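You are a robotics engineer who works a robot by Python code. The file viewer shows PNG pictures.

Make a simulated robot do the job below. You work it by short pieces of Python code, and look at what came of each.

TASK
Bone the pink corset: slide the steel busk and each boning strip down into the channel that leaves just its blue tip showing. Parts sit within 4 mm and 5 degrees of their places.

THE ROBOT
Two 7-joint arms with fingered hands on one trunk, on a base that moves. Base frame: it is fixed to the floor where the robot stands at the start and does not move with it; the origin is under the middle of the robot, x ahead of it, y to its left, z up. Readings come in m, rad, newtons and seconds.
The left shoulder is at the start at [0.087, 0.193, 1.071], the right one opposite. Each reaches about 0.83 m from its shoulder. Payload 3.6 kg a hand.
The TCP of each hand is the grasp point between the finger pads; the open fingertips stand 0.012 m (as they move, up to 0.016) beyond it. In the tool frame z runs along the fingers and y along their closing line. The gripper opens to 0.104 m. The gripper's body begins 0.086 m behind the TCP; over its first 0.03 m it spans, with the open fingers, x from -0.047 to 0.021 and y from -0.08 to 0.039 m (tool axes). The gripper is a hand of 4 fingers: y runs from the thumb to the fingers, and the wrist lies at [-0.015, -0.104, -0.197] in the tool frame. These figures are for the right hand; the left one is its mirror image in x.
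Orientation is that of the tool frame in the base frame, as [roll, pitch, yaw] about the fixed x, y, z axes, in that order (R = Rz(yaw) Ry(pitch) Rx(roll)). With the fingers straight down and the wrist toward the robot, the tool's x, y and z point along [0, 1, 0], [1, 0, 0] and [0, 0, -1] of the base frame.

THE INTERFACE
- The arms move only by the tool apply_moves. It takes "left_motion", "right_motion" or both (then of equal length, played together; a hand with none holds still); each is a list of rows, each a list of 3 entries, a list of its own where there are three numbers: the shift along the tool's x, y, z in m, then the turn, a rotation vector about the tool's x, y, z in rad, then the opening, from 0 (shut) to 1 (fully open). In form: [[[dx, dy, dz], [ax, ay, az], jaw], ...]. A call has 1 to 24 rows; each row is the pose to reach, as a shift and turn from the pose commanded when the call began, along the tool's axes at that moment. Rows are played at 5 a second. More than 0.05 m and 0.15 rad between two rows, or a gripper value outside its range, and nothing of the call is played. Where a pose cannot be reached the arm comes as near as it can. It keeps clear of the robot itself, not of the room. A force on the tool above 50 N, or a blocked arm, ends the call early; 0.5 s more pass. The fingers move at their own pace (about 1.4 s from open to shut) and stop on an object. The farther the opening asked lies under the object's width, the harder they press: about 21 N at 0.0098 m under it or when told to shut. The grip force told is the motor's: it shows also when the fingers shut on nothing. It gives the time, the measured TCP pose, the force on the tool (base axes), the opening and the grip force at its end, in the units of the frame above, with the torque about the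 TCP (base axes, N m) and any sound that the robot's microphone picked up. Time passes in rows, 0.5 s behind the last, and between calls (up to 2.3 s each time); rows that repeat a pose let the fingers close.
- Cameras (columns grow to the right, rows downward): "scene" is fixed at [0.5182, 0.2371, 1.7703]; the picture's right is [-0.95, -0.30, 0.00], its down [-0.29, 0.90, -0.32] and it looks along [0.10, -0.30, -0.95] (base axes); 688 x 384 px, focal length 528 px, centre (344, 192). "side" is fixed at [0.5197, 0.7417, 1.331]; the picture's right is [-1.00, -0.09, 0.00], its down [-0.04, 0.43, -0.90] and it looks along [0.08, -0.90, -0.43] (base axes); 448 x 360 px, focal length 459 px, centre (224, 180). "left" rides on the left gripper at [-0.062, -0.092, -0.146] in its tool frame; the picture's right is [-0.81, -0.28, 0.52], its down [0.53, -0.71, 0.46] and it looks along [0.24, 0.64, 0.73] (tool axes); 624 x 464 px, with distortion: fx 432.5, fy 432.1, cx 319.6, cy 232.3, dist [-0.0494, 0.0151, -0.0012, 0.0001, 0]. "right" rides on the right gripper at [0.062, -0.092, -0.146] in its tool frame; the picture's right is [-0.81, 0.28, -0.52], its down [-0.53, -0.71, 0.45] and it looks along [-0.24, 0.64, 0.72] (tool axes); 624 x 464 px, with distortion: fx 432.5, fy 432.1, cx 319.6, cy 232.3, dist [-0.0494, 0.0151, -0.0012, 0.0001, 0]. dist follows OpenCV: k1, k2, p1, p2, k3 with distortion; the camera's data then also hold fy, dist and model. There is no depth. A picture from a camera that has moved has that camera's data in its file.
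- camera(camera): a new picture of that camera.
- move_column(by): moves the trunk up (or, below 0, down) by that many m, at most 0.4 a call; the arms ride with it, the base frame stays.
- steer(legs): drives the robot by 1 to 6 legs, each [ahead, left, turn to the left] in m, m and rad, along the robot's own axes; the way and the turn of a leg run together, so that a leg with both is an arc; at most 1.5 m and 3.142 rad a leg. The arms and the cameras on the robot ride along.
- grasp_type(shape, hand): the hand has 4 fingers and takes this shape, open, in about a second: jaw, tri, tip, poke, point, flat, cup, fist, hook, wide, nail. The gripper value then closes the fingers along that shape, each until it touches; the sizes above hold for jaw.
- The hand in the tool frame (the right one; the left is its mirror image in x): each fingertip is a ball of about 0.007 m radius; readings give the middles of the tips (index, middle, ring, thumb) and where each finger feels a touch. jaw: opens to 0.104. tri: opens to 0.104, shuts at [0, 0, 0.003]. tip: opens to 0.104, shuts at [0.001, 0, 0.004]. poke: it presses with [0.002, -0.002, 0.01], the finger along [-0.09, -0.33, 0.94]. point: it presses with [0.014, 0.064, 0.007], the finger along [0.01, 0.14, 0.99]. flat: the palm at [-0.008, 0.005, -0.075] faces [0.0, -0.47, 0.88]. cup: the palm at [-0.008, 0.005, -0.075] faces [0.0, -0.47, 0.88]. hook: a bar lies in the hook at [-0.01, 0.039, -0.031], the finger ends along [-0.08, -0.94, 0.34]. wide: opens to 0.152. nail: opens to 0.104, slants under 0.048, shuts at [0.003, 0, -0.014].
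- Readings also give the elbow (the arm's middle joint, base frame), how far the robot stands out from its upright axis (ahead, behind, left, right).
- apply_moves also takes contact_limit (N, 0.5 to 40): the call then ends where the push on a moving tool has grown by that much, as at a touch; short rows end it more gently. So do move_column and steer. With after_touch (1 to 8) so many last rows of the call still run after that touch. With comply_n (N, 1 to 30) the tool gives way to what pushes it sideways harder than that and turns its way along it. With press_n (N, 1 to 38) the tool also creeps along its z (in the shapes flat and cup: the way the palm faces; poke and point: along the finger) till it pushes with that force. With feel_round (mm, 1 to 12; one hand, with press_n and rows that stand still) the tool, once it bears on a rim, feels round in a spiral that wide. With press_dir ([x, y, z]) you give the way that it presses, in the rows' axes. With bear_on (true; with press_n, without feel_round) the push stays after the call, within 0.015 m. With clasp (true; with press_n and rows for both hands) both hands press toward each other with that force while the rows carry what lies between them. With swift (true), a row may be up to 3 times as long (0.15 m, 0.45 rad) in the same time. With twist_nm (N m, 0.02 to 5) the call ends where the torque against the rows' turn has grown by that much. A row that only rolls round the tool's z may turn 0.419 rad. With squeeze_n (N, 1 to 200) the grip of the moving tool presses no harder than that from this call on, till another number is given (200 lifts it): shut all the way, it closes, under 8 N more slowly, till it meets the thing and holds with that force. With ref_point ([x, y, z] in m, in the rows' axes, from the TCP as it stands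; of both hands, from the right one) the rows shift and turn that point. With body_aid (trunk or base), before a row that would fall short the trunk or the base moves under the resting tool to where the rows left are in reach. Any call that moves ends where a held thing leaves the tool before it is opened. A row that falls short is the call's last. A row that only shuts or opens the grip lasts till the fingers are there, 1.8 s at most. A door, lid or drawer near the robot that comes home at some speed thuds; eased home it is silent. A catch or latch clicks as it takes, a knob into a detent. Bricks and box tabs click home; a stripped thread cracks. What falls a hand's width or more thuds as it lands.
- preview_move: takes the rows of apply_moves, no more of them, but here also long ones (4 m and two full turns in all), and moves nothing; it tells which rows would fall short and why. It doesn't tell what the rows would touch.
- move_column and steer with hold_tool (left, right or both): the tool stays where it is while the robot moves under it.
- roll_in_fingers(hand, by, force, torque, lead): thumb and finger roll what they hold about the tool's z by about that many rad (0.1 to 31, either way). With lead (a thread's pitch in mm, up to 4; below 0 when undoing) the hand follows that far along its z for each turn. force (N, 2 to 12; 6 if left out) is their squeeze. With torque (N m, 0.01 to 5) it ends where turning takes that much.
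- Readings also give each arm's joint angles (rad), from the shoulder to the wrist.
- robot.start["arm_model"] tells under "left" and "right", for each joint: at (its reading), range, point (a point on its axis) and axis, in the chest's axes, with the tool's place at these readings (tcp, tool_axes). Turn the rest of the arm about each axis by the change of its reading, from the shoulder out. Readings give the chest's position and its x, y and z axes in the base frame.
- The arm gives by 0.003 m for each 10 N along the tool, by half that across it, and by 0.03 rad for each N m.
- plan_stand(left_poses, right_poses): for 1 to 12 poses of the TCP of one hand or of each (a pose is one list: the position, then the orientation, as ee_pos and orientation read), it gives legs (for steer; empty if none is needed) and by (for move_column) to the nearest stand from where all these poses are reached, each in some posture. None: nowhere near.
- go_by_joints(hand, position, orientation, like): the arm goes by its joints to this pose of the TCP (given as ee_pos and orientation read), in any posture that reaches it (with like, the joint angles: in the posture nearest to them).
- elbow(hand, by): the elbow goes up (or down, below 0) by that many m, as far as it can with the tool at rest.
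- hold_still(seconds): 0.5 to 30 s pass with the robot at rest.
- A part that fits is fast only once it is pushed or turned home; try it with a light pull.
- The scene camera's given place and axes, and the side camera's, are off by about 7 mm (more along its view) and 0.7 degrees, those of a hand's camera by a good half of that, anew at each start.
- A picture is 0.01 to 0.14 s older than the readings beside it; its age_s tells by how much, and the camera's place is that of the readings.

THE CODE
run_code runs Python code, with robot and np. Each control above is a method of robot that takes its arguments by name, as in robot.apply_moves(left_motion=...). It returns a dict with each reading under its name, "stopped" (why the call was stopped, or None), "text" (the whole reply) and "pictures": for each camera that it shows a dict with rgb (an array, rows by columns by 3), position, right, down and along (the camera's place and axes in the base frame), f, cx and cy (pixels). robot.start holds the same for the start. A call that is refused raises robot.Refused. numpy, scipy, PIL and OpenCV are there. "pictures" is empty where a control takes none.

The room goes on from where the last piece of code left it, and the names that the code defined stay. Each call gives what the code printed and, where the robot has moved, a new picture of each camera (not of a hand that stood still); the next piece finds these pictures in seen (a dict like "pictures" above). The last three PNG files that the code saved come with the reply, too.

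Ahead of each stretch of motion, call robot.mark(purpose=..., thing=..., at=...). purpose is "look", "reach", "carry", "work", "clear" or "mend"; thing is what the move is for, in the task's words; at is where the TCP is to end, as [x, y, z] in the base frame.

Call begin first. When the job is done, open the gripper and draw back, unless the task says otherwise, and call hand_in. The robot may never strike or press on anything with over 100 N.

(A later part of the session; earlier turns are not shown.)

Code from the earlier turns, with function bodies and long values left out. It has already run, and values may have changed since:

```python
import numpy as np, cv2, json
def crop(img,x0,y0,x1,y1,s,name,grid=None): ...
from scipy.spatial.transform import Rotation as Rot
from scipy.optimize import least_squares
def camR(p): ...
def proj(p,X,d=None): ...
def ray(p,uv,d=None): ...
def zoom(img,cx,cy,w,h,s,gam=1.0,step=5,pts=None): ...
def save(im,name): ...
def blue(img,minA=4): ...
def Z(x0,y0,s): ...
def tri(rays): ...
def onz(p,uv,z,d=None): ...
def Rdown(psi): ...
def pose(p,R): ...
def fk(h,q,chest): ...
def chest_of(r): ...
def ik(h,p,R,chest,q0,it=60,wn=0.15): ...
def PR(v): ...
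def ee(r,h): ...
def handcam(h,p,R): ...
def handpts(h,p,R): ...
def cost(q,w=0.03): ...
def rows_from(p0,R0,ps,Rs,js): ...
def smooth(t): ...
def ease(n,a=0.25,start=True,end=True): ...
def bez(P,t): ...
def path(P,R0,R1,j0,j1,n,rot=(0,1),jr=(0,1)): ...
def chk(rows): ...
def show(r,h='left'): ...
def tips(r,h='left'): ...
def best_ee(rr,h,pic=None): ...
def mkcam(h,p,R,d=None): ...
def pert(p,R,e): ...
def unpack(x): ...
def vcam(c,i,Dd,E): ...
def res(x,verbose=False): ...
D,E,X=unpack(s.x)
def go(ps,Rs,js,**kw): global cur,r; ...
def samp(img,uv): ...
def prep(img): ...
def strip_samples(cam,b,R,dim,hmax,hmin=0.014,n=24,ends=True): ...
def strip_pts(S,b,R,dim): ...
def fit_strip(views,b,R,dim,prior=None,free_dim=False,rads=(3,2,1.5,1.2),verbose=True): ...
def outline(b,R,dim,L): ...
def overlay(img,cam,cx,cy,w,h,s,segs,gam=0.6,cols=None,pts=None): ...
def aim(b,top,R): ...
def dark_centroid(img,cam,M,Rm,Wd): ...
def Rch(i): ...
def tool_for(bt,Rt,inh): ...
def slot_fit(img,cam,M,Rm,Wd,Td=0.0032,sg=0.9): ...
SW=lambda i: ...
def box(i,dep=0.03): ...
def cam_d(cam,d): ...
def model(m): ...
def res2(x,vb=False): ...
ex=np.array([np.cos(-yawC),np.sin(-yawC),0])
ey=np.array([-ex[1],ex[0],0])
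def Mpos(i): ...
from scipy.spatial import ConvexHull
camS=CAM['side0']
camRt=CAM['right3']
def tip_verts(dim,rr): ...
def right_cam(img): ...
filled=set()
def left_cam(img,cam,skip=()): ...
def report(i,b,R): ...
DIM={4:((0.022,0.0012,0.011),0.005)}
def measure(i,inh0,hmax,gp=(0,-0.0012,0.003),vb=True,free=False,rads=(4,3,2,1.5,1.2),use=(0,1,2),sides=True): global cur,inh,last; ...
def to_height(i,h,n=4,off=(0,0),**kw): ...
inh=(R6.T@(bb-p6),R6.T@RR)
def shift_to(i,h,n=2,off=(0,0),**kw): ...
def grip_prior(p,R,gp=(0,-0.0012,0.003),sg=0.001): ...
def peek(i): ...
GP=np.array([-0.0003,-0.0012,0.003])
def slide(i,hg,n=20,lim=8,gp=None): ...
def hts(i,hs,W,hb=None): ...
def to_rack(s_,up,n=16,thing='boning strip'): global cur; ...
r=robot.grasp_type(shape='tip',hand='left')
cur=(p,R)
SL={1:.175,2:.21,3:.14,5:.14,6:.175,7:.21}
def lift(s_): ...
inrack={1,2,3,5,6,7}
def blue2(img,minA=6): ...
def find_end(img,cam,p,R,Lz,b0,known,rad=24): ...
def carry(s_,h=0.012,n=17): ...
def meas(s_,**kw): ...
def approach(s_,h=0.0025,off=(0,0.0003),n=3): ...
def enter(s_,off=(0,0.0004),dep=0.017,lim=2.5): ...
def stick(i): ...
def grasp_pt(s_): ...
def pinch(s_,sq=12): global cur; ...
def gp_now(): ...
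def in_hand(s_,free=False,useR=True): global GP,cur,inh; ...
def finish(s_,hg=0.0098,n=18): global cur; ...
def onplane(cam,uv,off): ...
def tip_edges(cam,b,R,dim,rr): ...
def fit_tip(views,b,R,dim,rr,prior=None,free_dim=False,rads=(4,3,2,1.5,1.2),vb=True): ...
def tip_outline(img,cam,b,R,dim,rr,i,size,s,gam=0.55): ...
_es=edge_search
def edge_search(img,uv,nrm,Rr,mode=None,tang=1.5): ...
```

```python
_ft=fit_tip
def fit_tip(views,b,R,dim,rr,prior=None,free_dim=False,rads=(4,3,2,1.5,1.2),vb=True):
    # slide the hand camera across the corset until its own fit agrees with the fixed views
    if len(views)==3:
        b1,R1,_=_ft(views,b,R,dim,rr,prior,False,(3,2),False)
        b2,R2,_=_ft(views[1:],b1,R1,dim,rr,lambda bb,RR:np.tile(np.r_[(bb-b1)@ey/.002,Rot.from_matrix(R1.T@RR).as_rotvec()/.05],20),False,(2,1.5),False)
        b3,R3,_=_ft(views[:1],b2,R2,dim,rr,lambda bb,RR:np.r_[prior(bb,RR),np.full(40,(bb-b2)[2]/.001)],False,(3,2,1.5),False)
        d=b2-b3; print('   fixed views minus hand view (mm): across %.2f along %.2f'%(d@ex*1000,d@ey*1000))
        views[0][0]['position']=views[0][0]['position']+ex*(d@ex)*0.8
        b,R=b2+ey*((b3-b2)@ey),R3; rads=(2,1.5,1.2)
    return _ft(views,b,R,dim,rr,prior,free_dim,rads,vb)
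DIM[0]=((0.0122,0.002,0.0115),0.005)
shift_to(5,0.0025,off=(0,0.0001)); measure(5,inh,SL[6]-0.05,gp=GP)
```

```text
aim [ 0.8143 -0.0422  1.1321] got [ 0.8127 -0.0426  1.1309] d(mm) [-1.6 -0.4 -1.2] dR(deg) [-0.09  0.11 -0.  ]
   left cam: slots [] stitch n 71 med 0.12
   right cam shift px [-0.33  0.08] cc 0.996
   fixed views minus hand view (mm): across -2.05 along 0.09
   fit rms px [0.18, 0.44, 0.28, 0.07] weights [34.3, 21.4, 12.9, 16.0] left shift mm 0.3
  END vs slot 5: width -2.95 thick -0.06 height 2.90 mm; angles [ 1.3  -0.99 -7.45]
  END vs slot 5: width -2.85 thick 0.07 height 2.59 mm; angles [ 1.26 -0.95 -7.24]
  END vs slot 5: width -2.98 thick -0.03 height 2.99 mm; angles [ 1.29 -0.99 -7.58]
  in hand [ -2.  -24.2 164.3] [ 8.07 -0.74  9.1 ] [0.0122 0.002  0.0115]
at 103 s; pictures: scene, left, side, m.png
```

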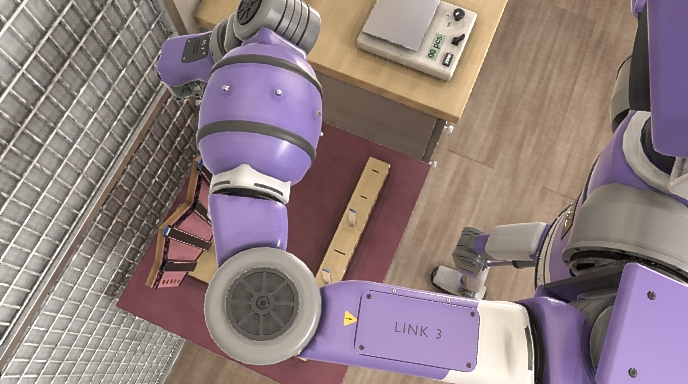

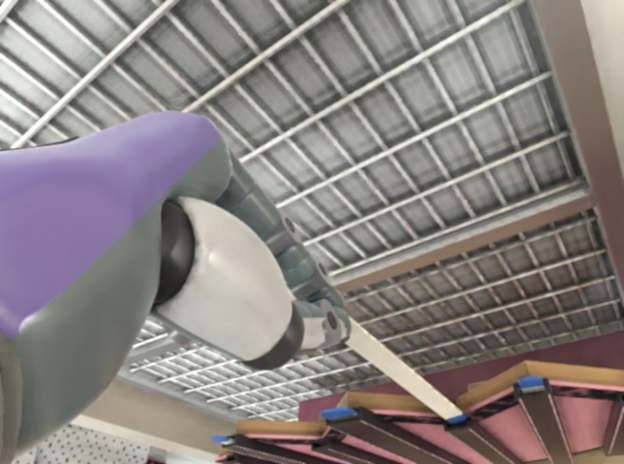

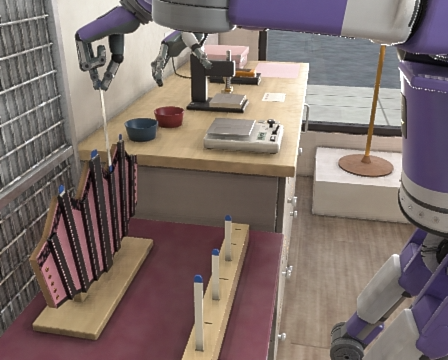

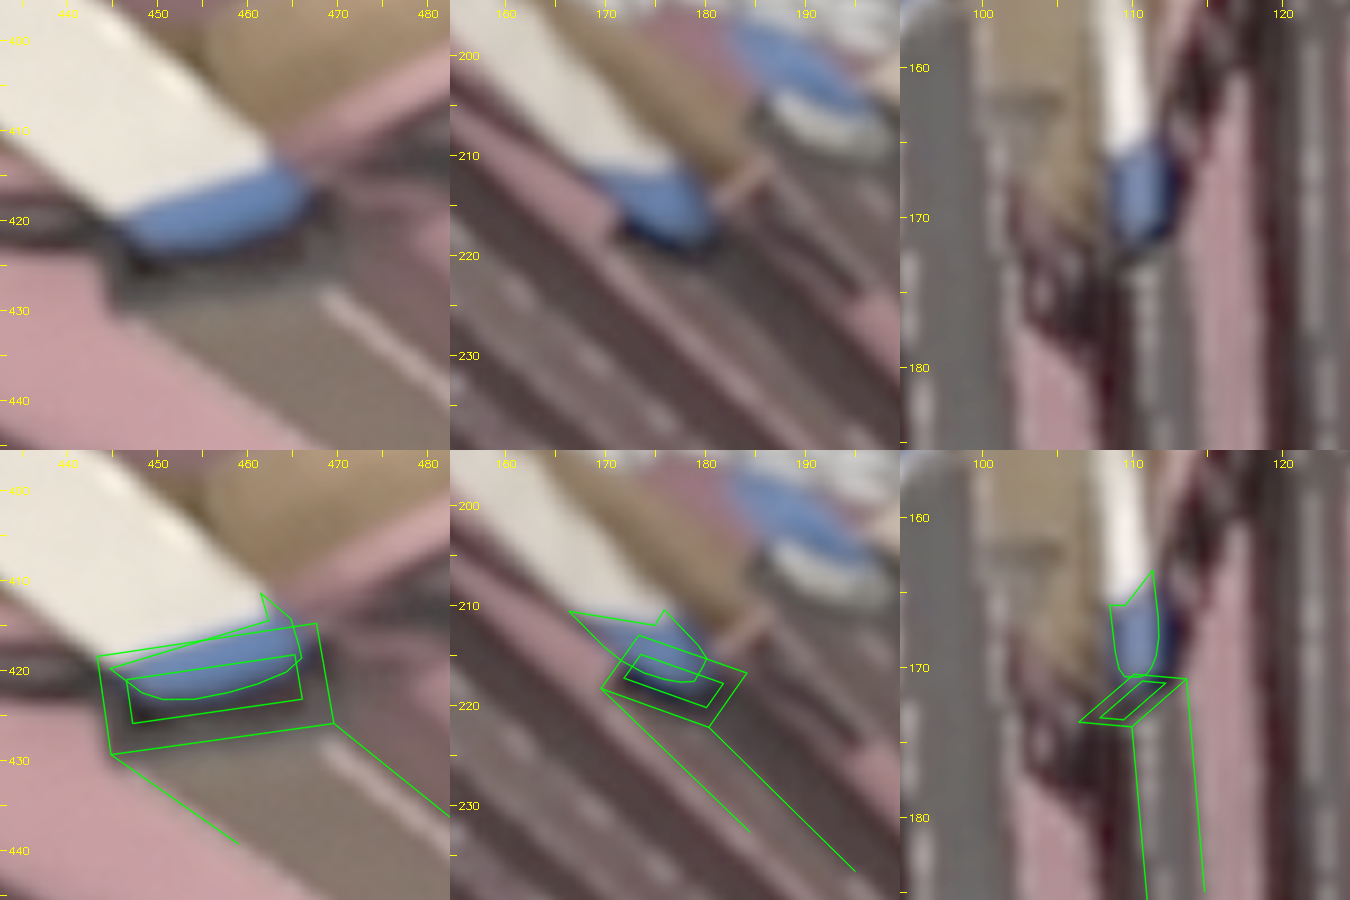

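```python
show(r); save(zoom(last['pics']['left']['rgb'],335,320,100,90,9,0.7),'a.png')
u=proj(camS,cur[0])[0]; save(zoom(last['pics']['side']['rgb'],u[0],u[1],50,50,12,0.7),'b.png')
u=proj(camRt,cur[0])[0]; save(zoom(last['pics']['right']['rgb'],u[0],u[1],90,90,8,0.7),'c.png')
```

```text
t 103.1 stopped None
   left_ee_pos [0.8118, -0.0423, 1.1312]
   left_orientation [3.012, -0.04, 1.763]
   left_wrist_force [-0.5, -0.8, -0.6]
   left_moment [0.01, -0.01, 0.0]
   left_width 0.0
   left_grip_force 12.1
   left_shape tip
   left_fingertips [[-0.0036, 0.0031, 0.004], [0.0083, -0.0028, -0.0578], [0.0256, -0.0044, -0.0658], [-0.003, -0.008, 0.0029]]
   left_touch [[-0.0035, -0.001, 0.004], None, None, [-0.0035, -0.0037, 0.0029]]
   left_joint angles [1.946, 0.386, -1.595, 1.648, 0.894, -1.592, 1.524]
   left_elbow [0.6007, 0.2154, 1.3073]
at 103 s; pictures: a.png, b.png, c.png
```

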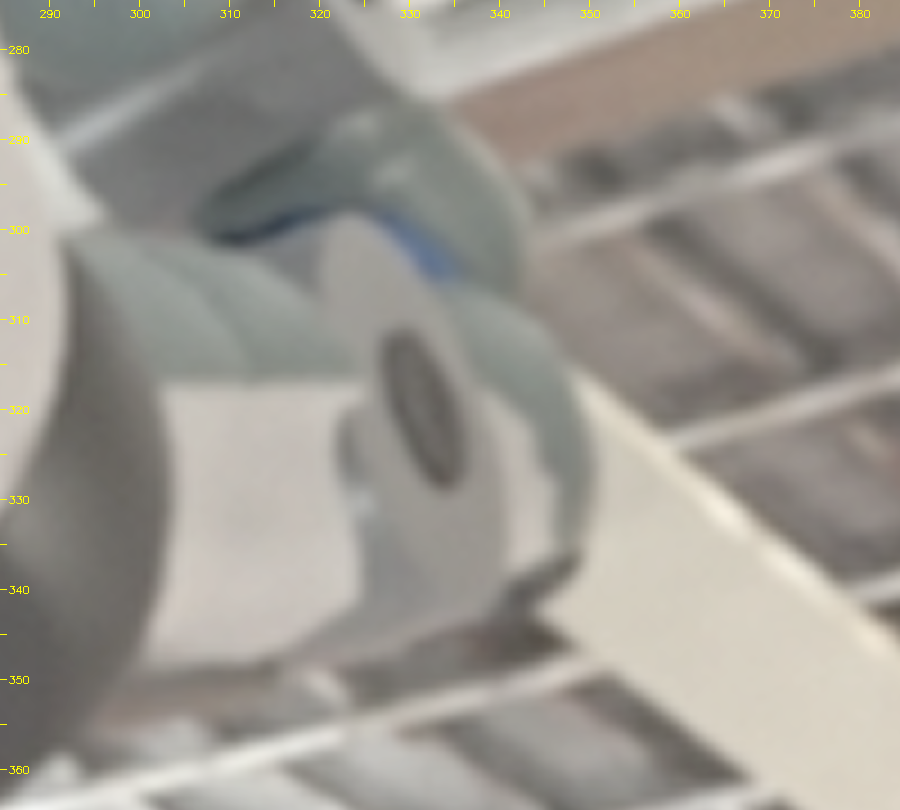

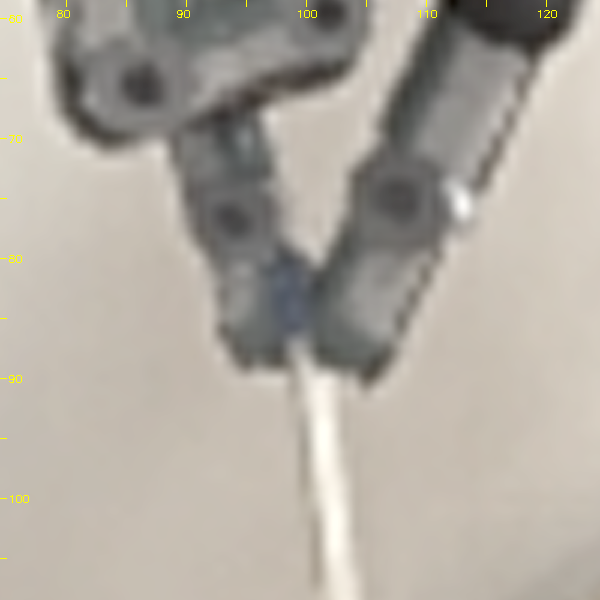

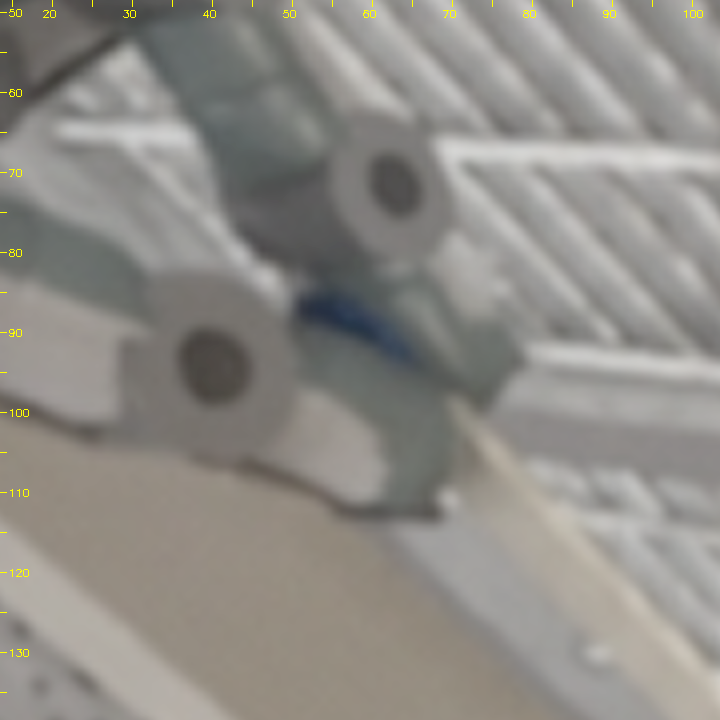

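```python
GP=np.array([-0.003,-0.002,0.003])
approach(6,h=0.0025,off=(0,-0.0002)); print(r['left_fingertips'],r['left_touch']); measure(5,inh,SL[6]-0.05,gp=GP)
```

```text
aim [ 0.8131 -0.0396  1.1308] got [ 0.815  -0.0401  1.131 ] d(mm) [ 1.9 -0.5  0.2] dR(deg) [-0.19 -0.07  0.16]
  force [-1.1, -0.5, 0.2]
[[-0.0036, 0.0031, 0.004], [0.0083, -0.0028, -0.0578], [0.0256, -0.0044, -0.0658], [-0.003, -0.008, 0.0029]] [[-0.0027, -0.0017, 0.004], None, None, [-0.0026, -0.0034, 0.0027]]
   left cam: slots [] stitch n 67 med 0.19
   right cam shift px [-0.17  0.03] cc 0.997
   fixed views minus hand view (mm): across -1.99 along -0.38
   fit rms px [0.23, 0.4, 0.23, 0.08] weights [35.3, 20.1, 13.1, 16.0] left shift mm 0.21
  END vs slot 5: width -0.83 thick -0.38 height 2.72 mm; angles [ 1.45 -1.37 -0.66]
  END vs slot 5: width -0.82 thick -0.38 height 2.73 mm; angles [ 1.44 -1.36 -0.53]
  END vs slot 5: width -0.90 thick -0.24 height 2.74 mm; angles [ 1.4  -1.38 -0.92]
  in hand [ -2.4 -25.9 164.4] [ 8.33 -0.83  8.57] [0.0122 0.002  0.0115]
at 104 s; pictures: scene, left, side, m.png
```

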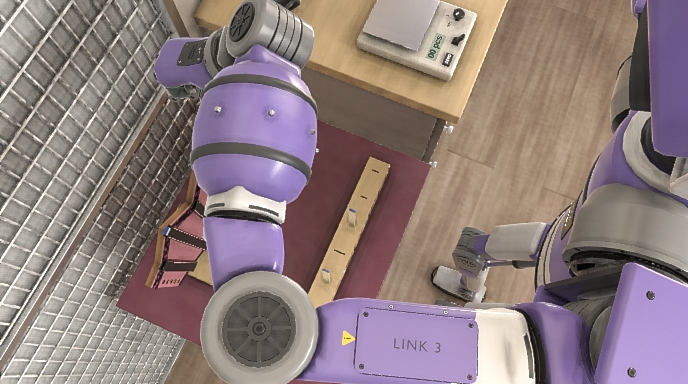

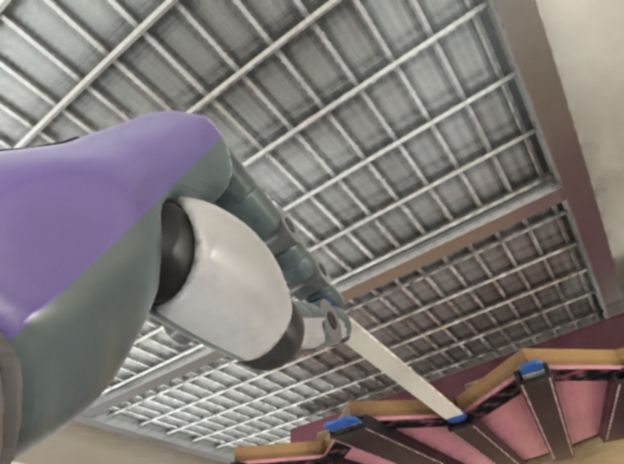

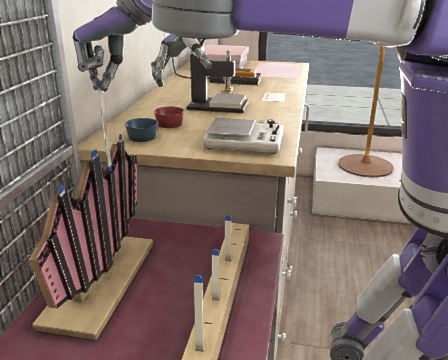

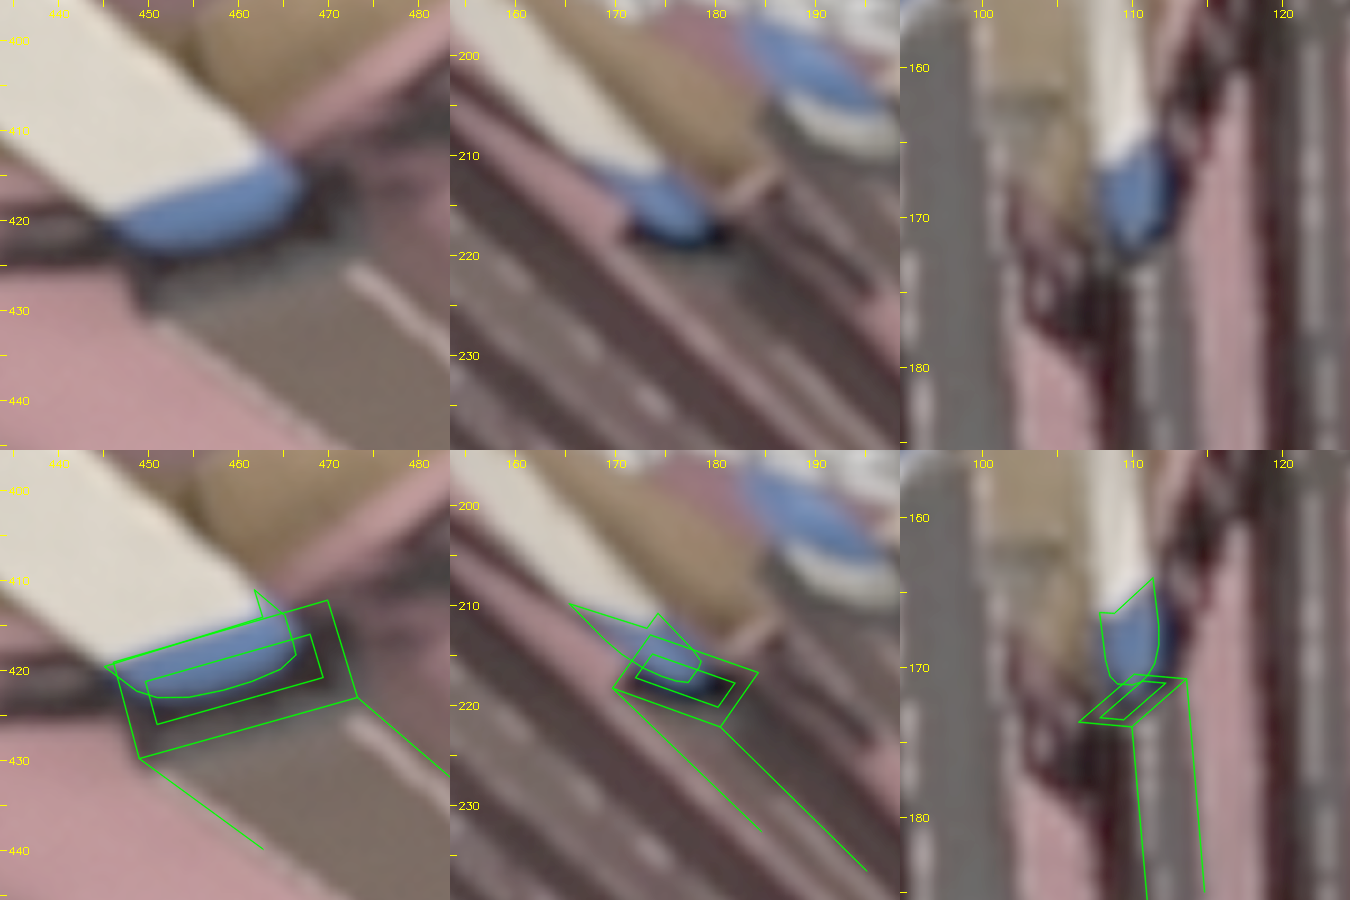

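```python
enter(6,off=(0,-0.0004))
```

```text
aim [ 0.8146 -0.0376  1.1117] got [ 0.8141 -0.0388  1.1115] d(mm) [-0.5 -1.3 -0.2] dR(deg) [-0.01  0.06  0.04]
  stopped None force [0.5, 0.2, -1.2] [[-0.0033, -0.0015, 0.0043], None, None, [-0.0029, -0.0027, 0.0029]]
at 106 s; pictures: scene, left, side, m.png
```

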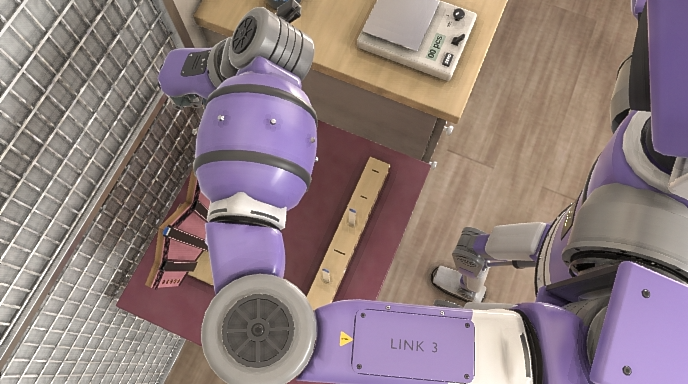

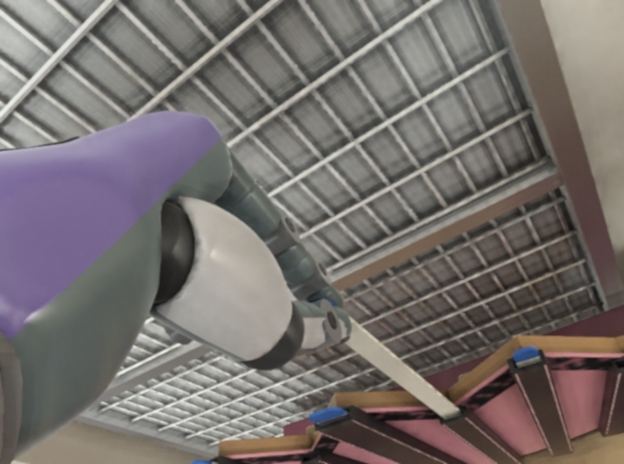

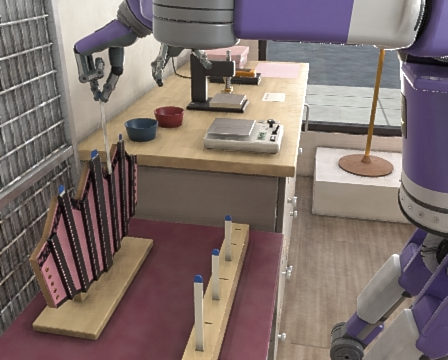

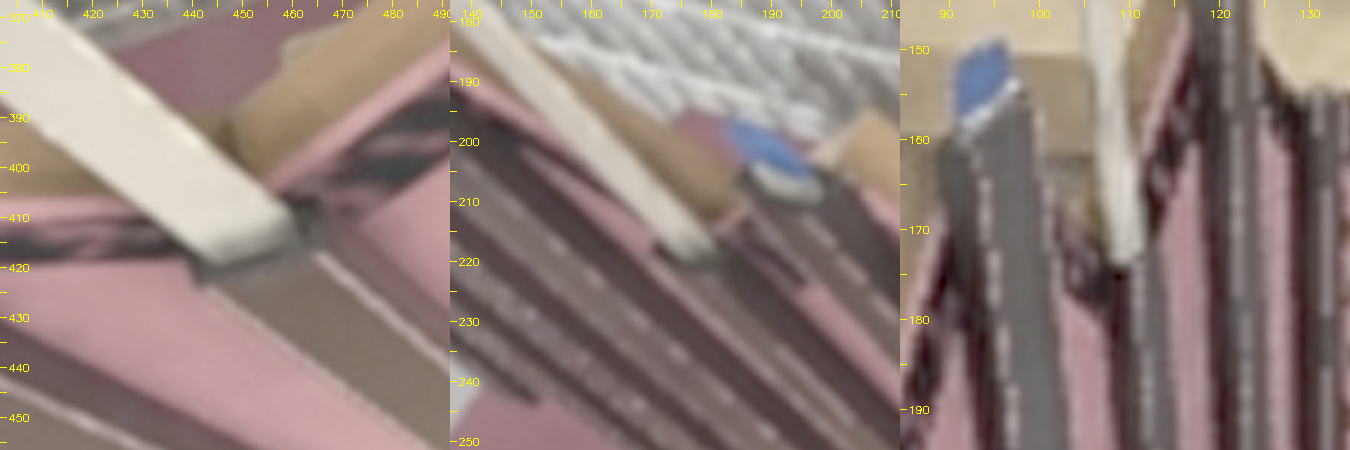

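```python
finish(6,hg=0.0115,n=15); stick(5)
```

```text
axis at grip [-1.9 -2.2  3. ] GP [-0.003 -0.002  0.003]
aim [ 0.8112 -0.0341  0.9771] got [ 0.8129 -0.0365  1.0603] d(mm) [ 1.7 -2.5 83.1] dR(deg) [ 0.04  0.05 -0.03]
  stopped stopped in row 7 (left hand): the force on the tool changed by as much as was asked; the commanded pose now lies on the row's line, as far along as the tool got force [-0.8, 0.4, -2.3] [[-0.0027, -0.0008, 0.0024], None, None, [-0.0041, -0.003, 0.0042]]
   right cam shift px [-0.14  0.14] cc 0.997
   fit rms px [0.18, 0.09] weights [10.6, 4.9] left shift mm 0.0
  channel 5 top stands out [ 0.3  0.5 31.2]
at 109 s; pictures: scene, left, side, m.png
```

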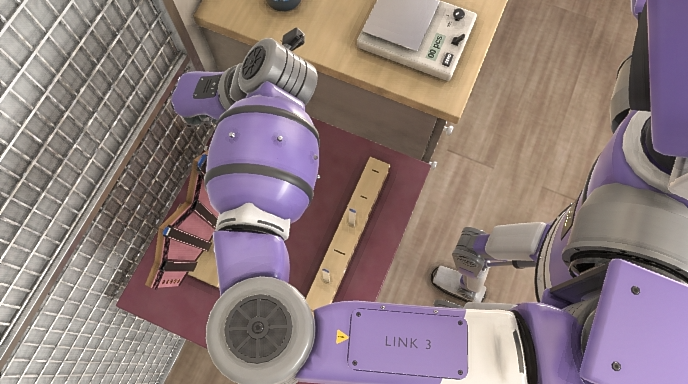

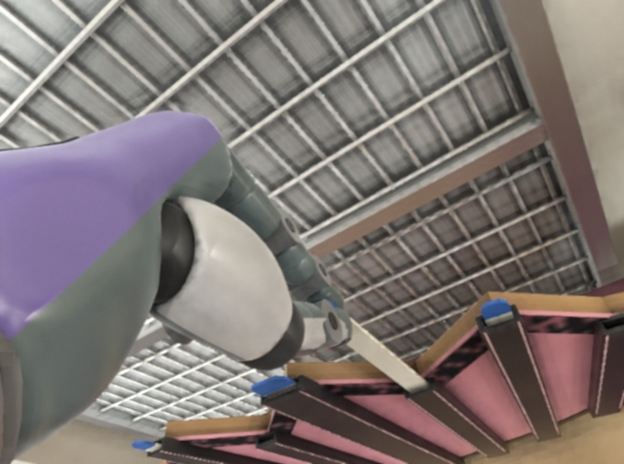

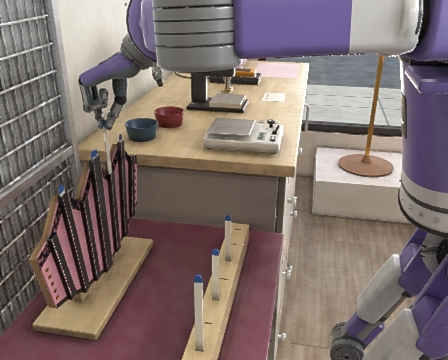

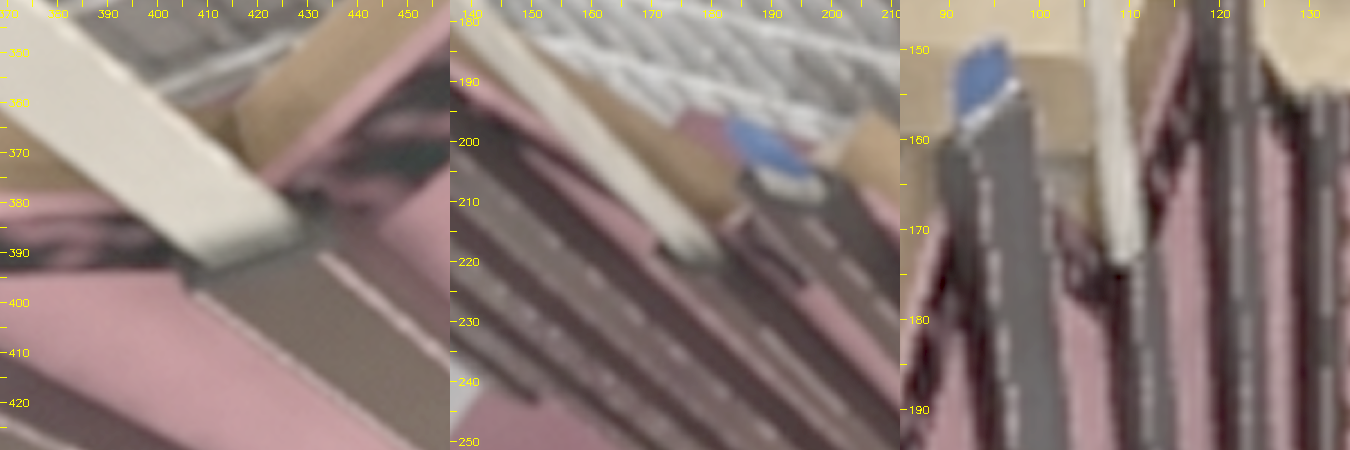

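```python
def slide(i,hg,n=20,lim=8,gp=None):
    Rm=Rch(i); q=Rm.T@(cur[0]+cur[1]@gp-Mpos(i)); print('  grip point off axis',np.round(q*1000,1))
    dz=-hg-q[2]; zs=np.r_[0.002,0.008,np.linspace(0.008,dz,max(2,int(dz/0.010)))[1:]]; fr=np.r_[0.6,np.ones(len(zs)-1)]
    ps=[cur[0]+Rm@np.array([-q[0]*f,-q[1]*f,z]) for f,z in zip(fr,zs)]
    return go(ps,[cur[1]]*len(ps),[0]*len(ps),contact_limit=lim)
robot.mark(purpose='work',thing='boning strip',at=(Mpos(5)-Rch(5)[:,2]*0.014).tolist())
finish(6,hg=0.0115)
if r['stopped'] is None: stick(5)
```

```text
axis at grip [-1.9 -2.2  3. ] GP [-0.003 -0.002  0.003]
  grip point off axis [  2.    2.1 -94.9]
aim [ 0.8112 -0.0341  0.9771] got [ 0.8112 -0.0343  0.9773] d(mm) [-0.  -0.2  0.1] dR(deg) [-0.07 -0.06  0.01]
  stopped None force [0.3, -0.2, 0.0] [[-0.0025, -0.0009, 0.0034], None, None, [-0.0042, -0.0032, 0.0037]]
aim [ 0.8112 -0.0341  0.9771] got [ 0.8111 -0.034   0.9774] d(mm) [-0.1  0.1  0.3] dR(deg) [-0.07 -0.06  0.01]
  width 0.0256 []
   right cam shift px [-0.34  0.41] cc 0.861
   fit rms px [0.44, 0.35] weights [19.1, 12.3] left shift mm 0.0
  channel 5 top stands out [-1.2  1.2 15. ]
at 114 s; pictures: scene, left, side, m.png
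```

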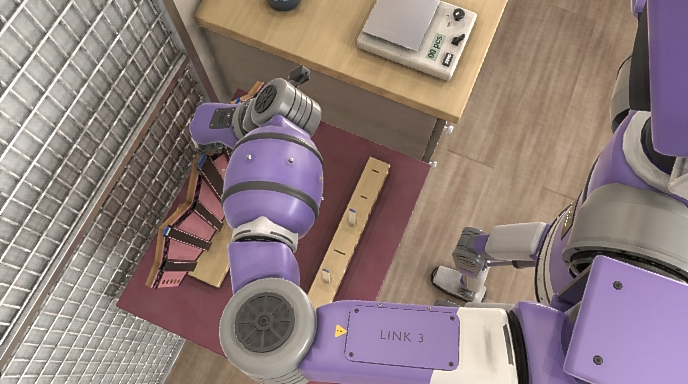

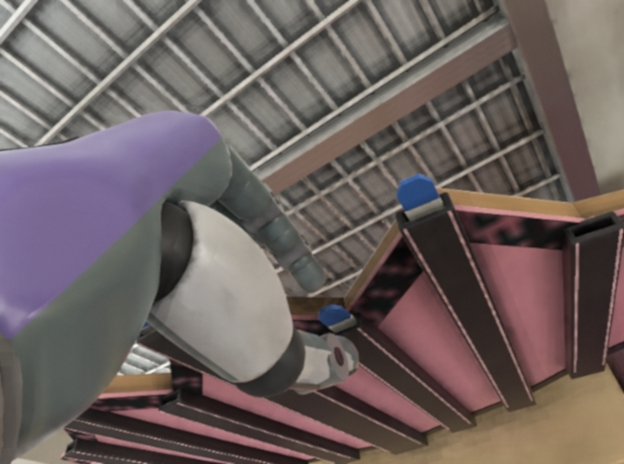

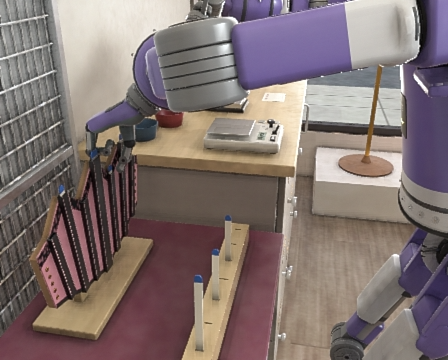

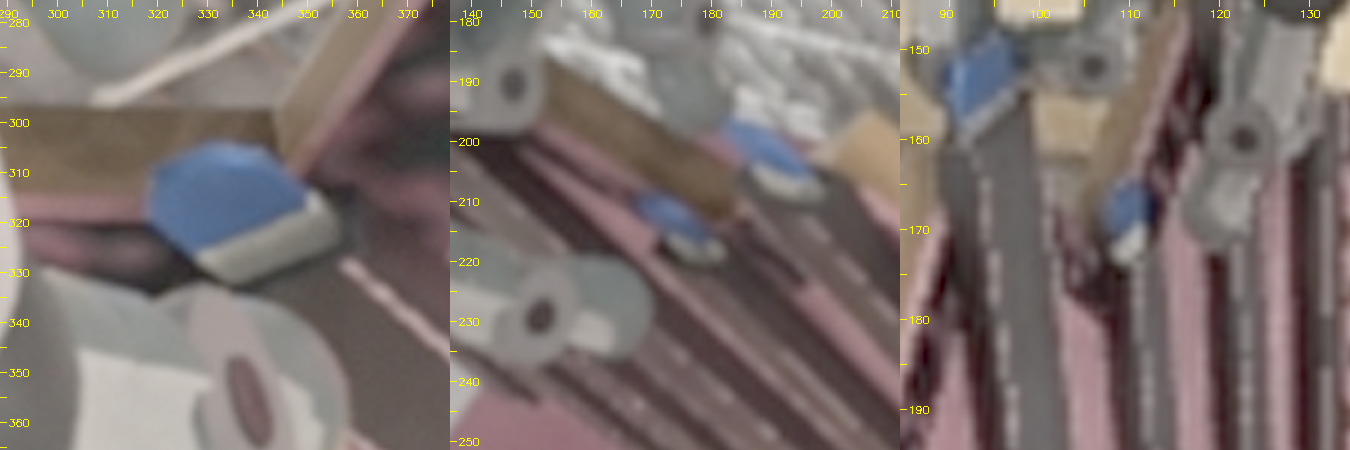

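```python
filled.add(5)
to_rack(5,-Rch(5)[:,2],n=18); pinch(5)
```

```text
(np.float64(0.0239), np.float64(0.116))
every row is in reach
aim [ 0.5808 -0.0185  0.92  ] got [ 0.5814 -0.0177  0.9202] d(mm) [0.6 0.8 0.1] dR(deg) [ 0.01  0.1  -0.3 ]
t 118.5 stopped None
   left_ee_pos [0.5819, -0.0174, 0.9202]
   left_orientation [-3.141, 0.002, -0.102]
   left_wrist_force [0.2, 0.5, 0.1]
   left_moment [0.01, 0.02, 0.02]
   left_width 0.0295
   left_grip_force 0.1
   left_shape tip
   left_fingertips [[-0.0007, 0.0217, 0.0045], [0.0097, -0.0047, -0.048], [0.0245, -0.0072, -0.0549], [-0.0001, -0.0234, 0.0031]]
   left_joint angles [1.714, 0.813, -1.981, 2.053, 1.529, -0.564, -0.445]
   left_elbow [0.5412, 0.3425, 1.2347]
tip seen off by (mm, across rack / along rack) [-0.8 -1. ]
aim [ 0.5805 -0.0185  0.885 ] got [ 0.5812 -0.0176  0.8849] d(mm) [ 0.7  0.8 -0.1] dR(deg) [-0.14  0.01  0.17]
t 121.3 stopped None
   left_ee_pos [0.5819, -0.017, 0.8847]
   left_orientation [3.139, 0.0, -0.095]
   left_wrist_force [0.0, 1.2, -0.2]
   left_moment [0.0, -0.02, 0.04]
   left_width 0.0001
   left_grip_force 11.7
   left_shape tip
   left_fingertips [[-0.0049, 0.0044, 0.004], [0.0085, -0.004, -0.0529], [0.0247, -0.0067, -0.0611], [-0.0012, -0.0066, 0.0025]]
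   left_touch [[-0.0047, 0.0004, 0.0043], None, None, [-0.0019, -0.0014, 0.0032]]
   left_joint angles [1.632, 0.785, -1.995, 1.988, 1.471, -0.511, -0.454]
   left_elbow [0.5444, 0.3329, 1.2152]
at 121 s; pictures: scene, left, side, a.png
```

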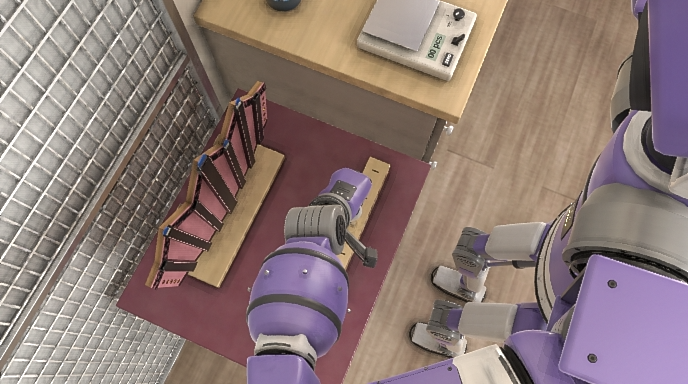

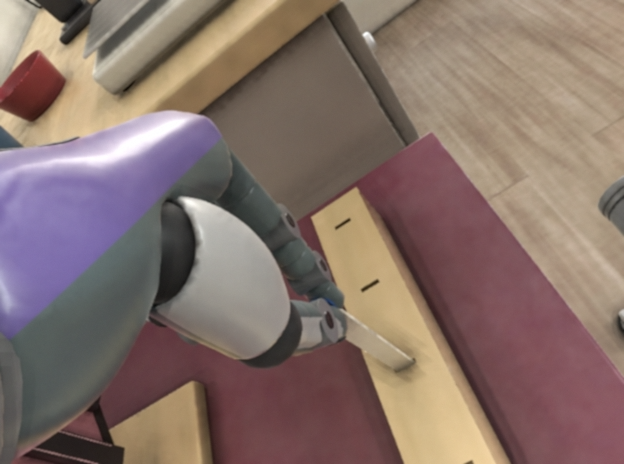

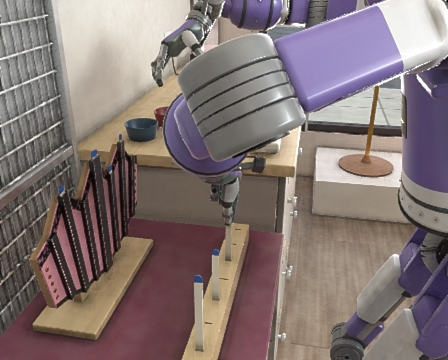

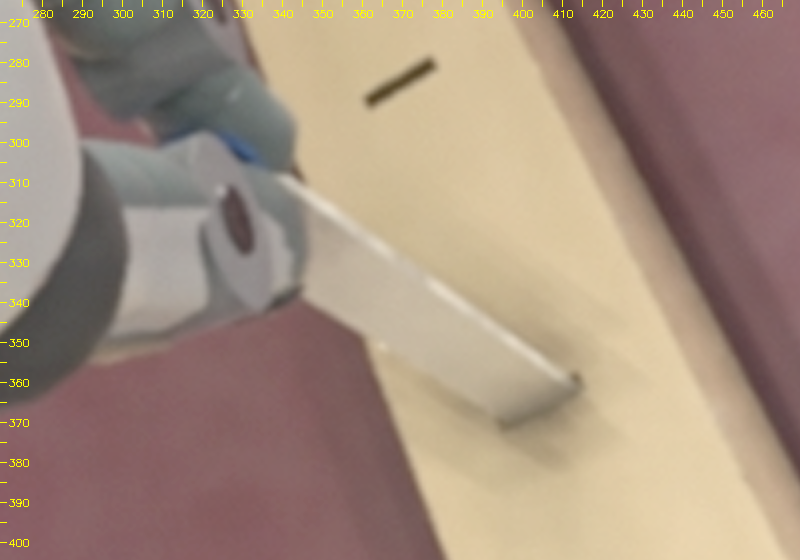

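```python
def gp_now():
    ft=np.array(r['left_fingertips']); t=[np.array(x) for x in (r['left_touch'][0],r['left_touch'][3]) if x is not None]
    g=np.mean([ft[0],ft[3]]+t,0); return np.array([0.8*g[0],g[1],0.003])
lift(5); in_hand(5); inrack.discard(5)
save(zoom(robot.camera(camera='left')['pictures']['left']['rgb'],375,345,200,150,4,0.7),'a.png')
```

```text
aim [ 0.5805 -0.0185  0.945 ] got [ 0.5806 -0.0175  0.945 ] d(mm) [0.1 1.  0. ] dR(deg) [-0.08  0.07  0.2 ]
t 123.0 stopped None
   left_ee_pos [0.5802, -0.0172, 0.945]
   left_orientation [3.139, 0.002, -0.095]
   left_wrist_force [1.0, 0.1, -0.6]
   left_moment [0.0, 0.03, 0.04]
   left_width 0.0001
   left_grip_force 12.3
   left_shape tip
   left_fingertips [[-0.0041, 0.0049, 0.0042], [0.0096, -0.0025, -0.0583], [0.0253, -0.0039, -0.0663], [-0.0001, -0.0067, 0.0014]]
   left_touch [[-0.0029, -0.0002, 0.003], None, None, [-0.0019, -0.0026, 0.0041]]
   left_joint angles [1.758, 0.838, -1.953, 2.1, 1.546, -0.606, -0.408]
   left_elbow [0.5381, 0.3478, 1.2497]
  blob [429.6 399.9] score 24 expected [425.6 386.6]
   right cam shift px [-0.23 -0.05] cc 0.997
   fit rms px [0.22, 0.08] weights [36.2, 14.2] left shift mm 0.0
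  in hand [  1.8 -16.3 130.1] [ 7.    0.3  21.05] [0.0122 0.002  0.0115] GP [-0.0018 -0.0011  0.003 ]
at 123 s; pictures: scene, left, side, m.png, a.png
```

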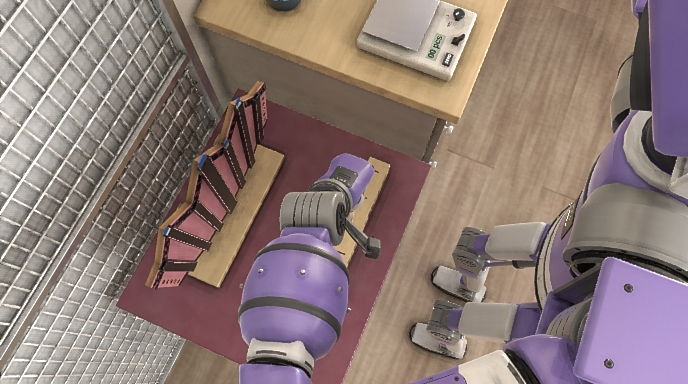

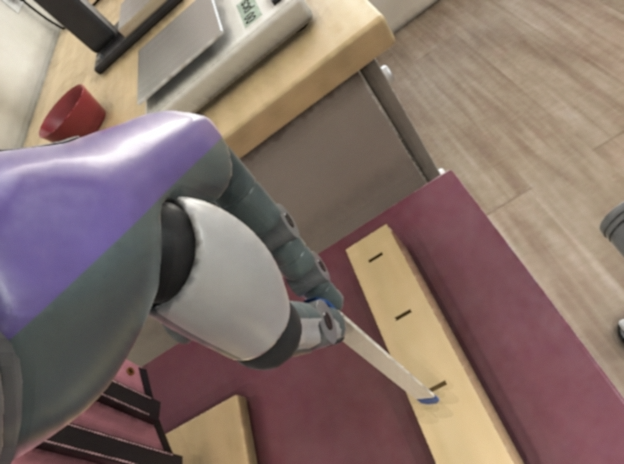

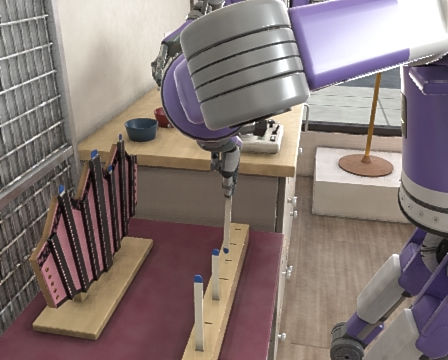

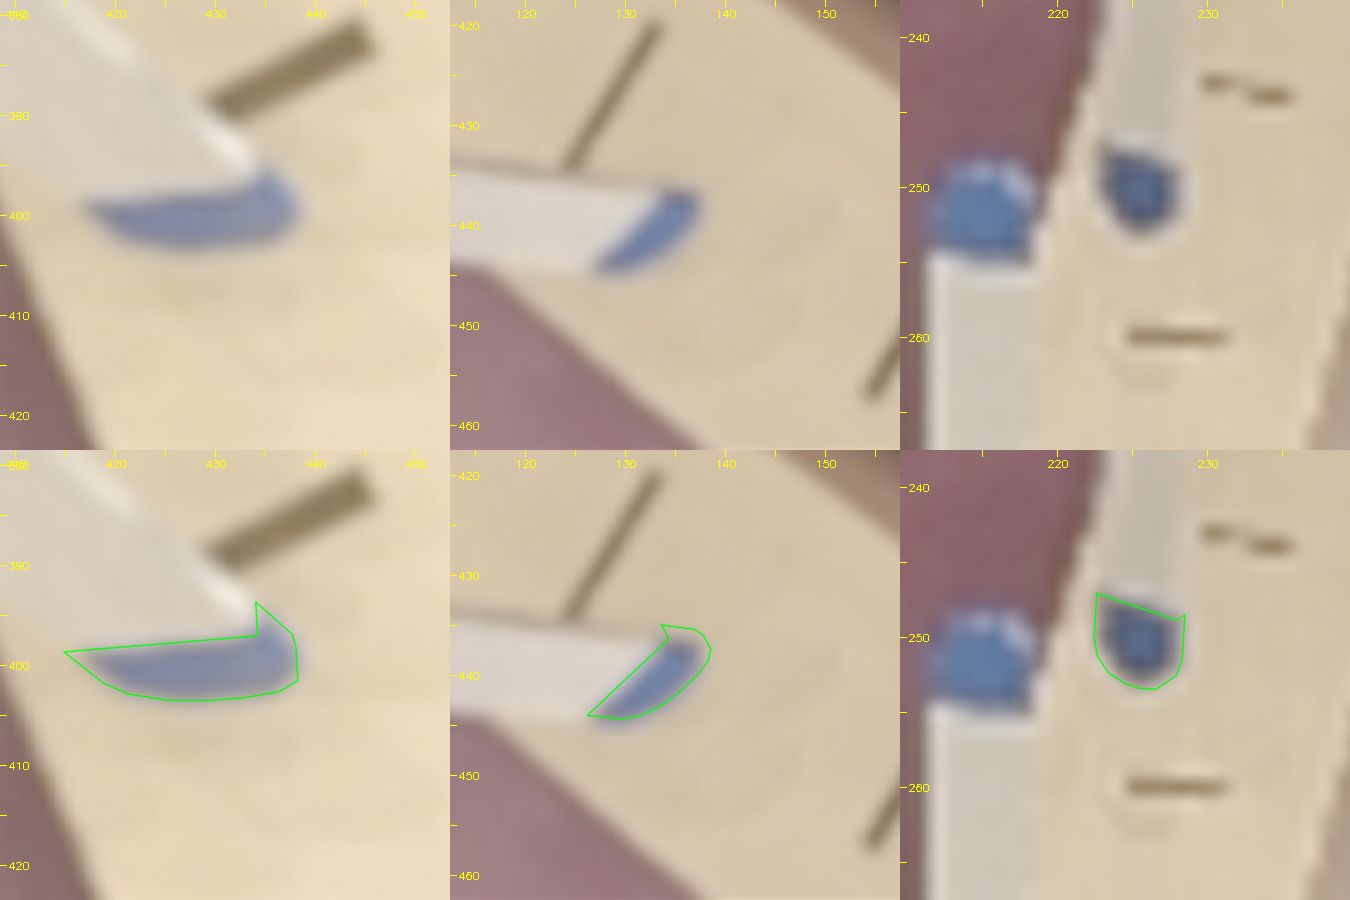

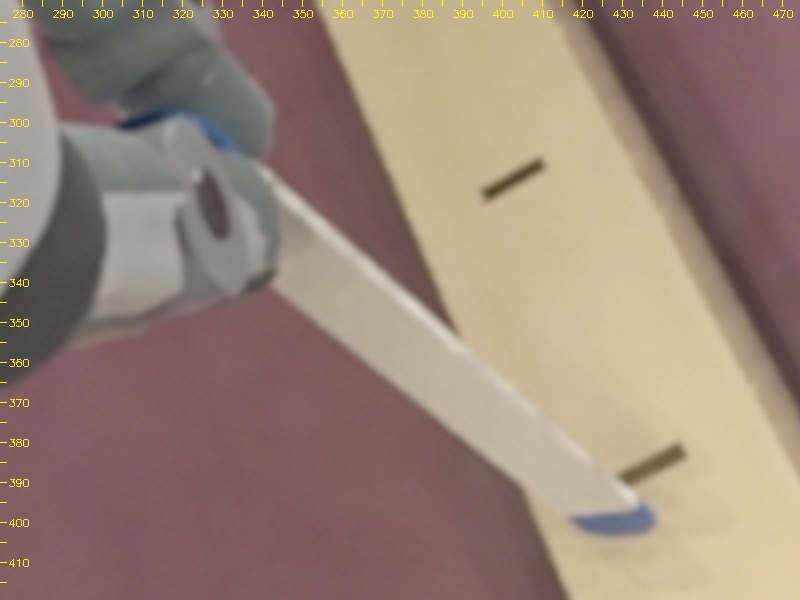

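```python
def cloud(h,p,R,opened):
    s_=1 if h=='right' else -1; f=0.06 if opened else 0.02
    caps=[([0.006,f,0.003],[0.008,0.045,-0.07],.01),([-0.03,f,0.0],[-0.03,0.04,-0.07],.01),([0,-f,0.003],[0.005,-0.04,-0.09],.016),([-0.01,0.03,-0.07],[-0.012,-0.06,-0.14],.036),
          ([-0.012,-0.06,-0.14],[-0.015,-0.104,-0.197],.055),([0.062,-0.092,-0.146],[0.07,-0.112,-0.17],.025),([0.062,-0.1,-0.16],[0.02,-0.08,-0.17],.012)]
    P=[];Rr=[]
    for a,b_,rr in caps:
        for t in np.linspace(0,1,6): P.append((np.array(a)*(1-t)+np.array(b_)*t)*[s_,1,1]); Rr.append(rr)
    return p+np.array(P)@R.T,np.array(Rr)
ph,Rh=tool_for(Mpos(7)-Rch(7)[:,2]*.007,Rch(7),inh)
Lc=[cloud('left',ph+Rch(7)[:,2]*d,Rh,False) for d in np.linspace(0,.13,6)]
ps,Rs,js=path([cur[0],cur[0]+ex*0.04+[0,0,0.09],np.r_[ph[:2]-ex[:2]*0.10,ph[2]+0.015],ph],cur[1],Rh,0,0,22,rot=(0.05,0.92))
Lc+=[cloud('left',p,R,False) for p,R in zip(ps,Rs)]
LP=np.concatenate([c[0] for c in Lc]); LR=np.concatenate([c[1] for c in Lc])
pR,RRr=best_ee(r,'right'); print(pR)
for d in ([0,0,0],[0,-.06,0],[0,-.09,0],[-.04,-.07,0],[-.06,-.06,0],[-.08,-.05,0.0],[-.04,-.08,.03],[-.1,-.05,.03]):
    P,Rr=cloud('right',pR+d,RRr,True); cl=(np.linalg.norm(P[:,None]-LP[None],axis=2)-Rr[:,None]-LR[None]).min()
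    q,e,m_,el=ik('right',pR+d,RRr,chest_of(r),r['right_joint angles'],it=30,wn=0.0); _,_,pts,_=fk('right',q,chest_of(r))
    c=mkcam('right',pR+d,RRr,D['right'])
    print(d,'clear',round(cl,3),'margin',round(m_,2),'err',round(e,4),'elbow',el,'wrist',pts[5],np.round(proj(c,[Mpos(k) for k in (1,3,7)])).tolist())
pf,Rf,pts,_=fk('left',ik('left',ph,Rh,chest_of(r),r['left_joint angles'])[0],chest_of(r)); print('left elbow, wrist',pts[3],pts[5])
```

```text
[ 0.7105 -0.3044  1.1   ]
[0, 0, 0] clear 0.015 margin 0.16 err 0.0 elbow [ 0.3778 -0.5071  1.2108] wrist [ 0.6642 -0.4748  1.2374] [[75.0, 186.0], [116.0, 198.0], [253.0, 246.0]]
[0, -0.06, 0] clear 0.067 margin 0.0 err 0.002 elbow [ 0.3772 -0.5077  1.212 ] wrist [ 0.6642 -0.5348  1.2374] [[50.0, 182.0], [86.0, 192.0], [207.0, 236.0]]
[0, -0.09, 0] clear 0.095 margin 0.0 err 0.0176 elbow [ 0.3847 -0.5007  1.1985] wrist [ 0.6643 -0.5648  1.2374] [[39.0, 180.0], [72.0, 190.0], [185.0, 231.0]]
[-0.04, -0.07, 0] clear 0.065 margin 0.0 err 0.0041 elbow [ 0.3361 -0.5242  1.2197] wrist [ 0.6242 -0.5448  1.2374] [[63.0, 160.0], [99.0, 168.0], [217.0, 203.0]]
[-0.06, -0.06, 0] clear 0.049 margin 0.0 err 0.0005 elbow [ 0.3149 -0.5313  1.2309] wrist [ 0.6042 -0.5348  1.2374] [[75.0, 150.0], [112.0, 157.0], [233.0, 189.0]]
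[-0.08, -0.05, 0.0] clear 0.036 margin 0.01 err 0.0 elbow [ 0.295  -0.5361  1.241 ] wrist [ 0.5842 -0.5248  1.2374] [[87.0, 140.0], [125.0, 146.0], [248.0, 176.0]]
[-0.04, -0.08, 0.03] clear 0.069 margin 0.01 err 0.0 elbow [ 0.3384 -0.5257  1.2323] wrist [ 0.6242 -0.5548  1.2674] [[75.0, 172.0], [110.0, 181.0], [224.0, 217.0]]
[-0.1, -0.05, 0.03] clear 0.034 margin 0.05 err 0.0 elbow [ 0.2753 -0.5397  1.2591] wrist [ 0.5642 -0.5248  1.2674] [[109.0, 144.0], [147.0, 150.0], [268.0, 178.0]]
left elbow, wrist [0.5903 0.0643 1.294 ] [ 0.6659 -0.2137  1.2655]
at 123 s; pictures: none, as the robot has not moved
```

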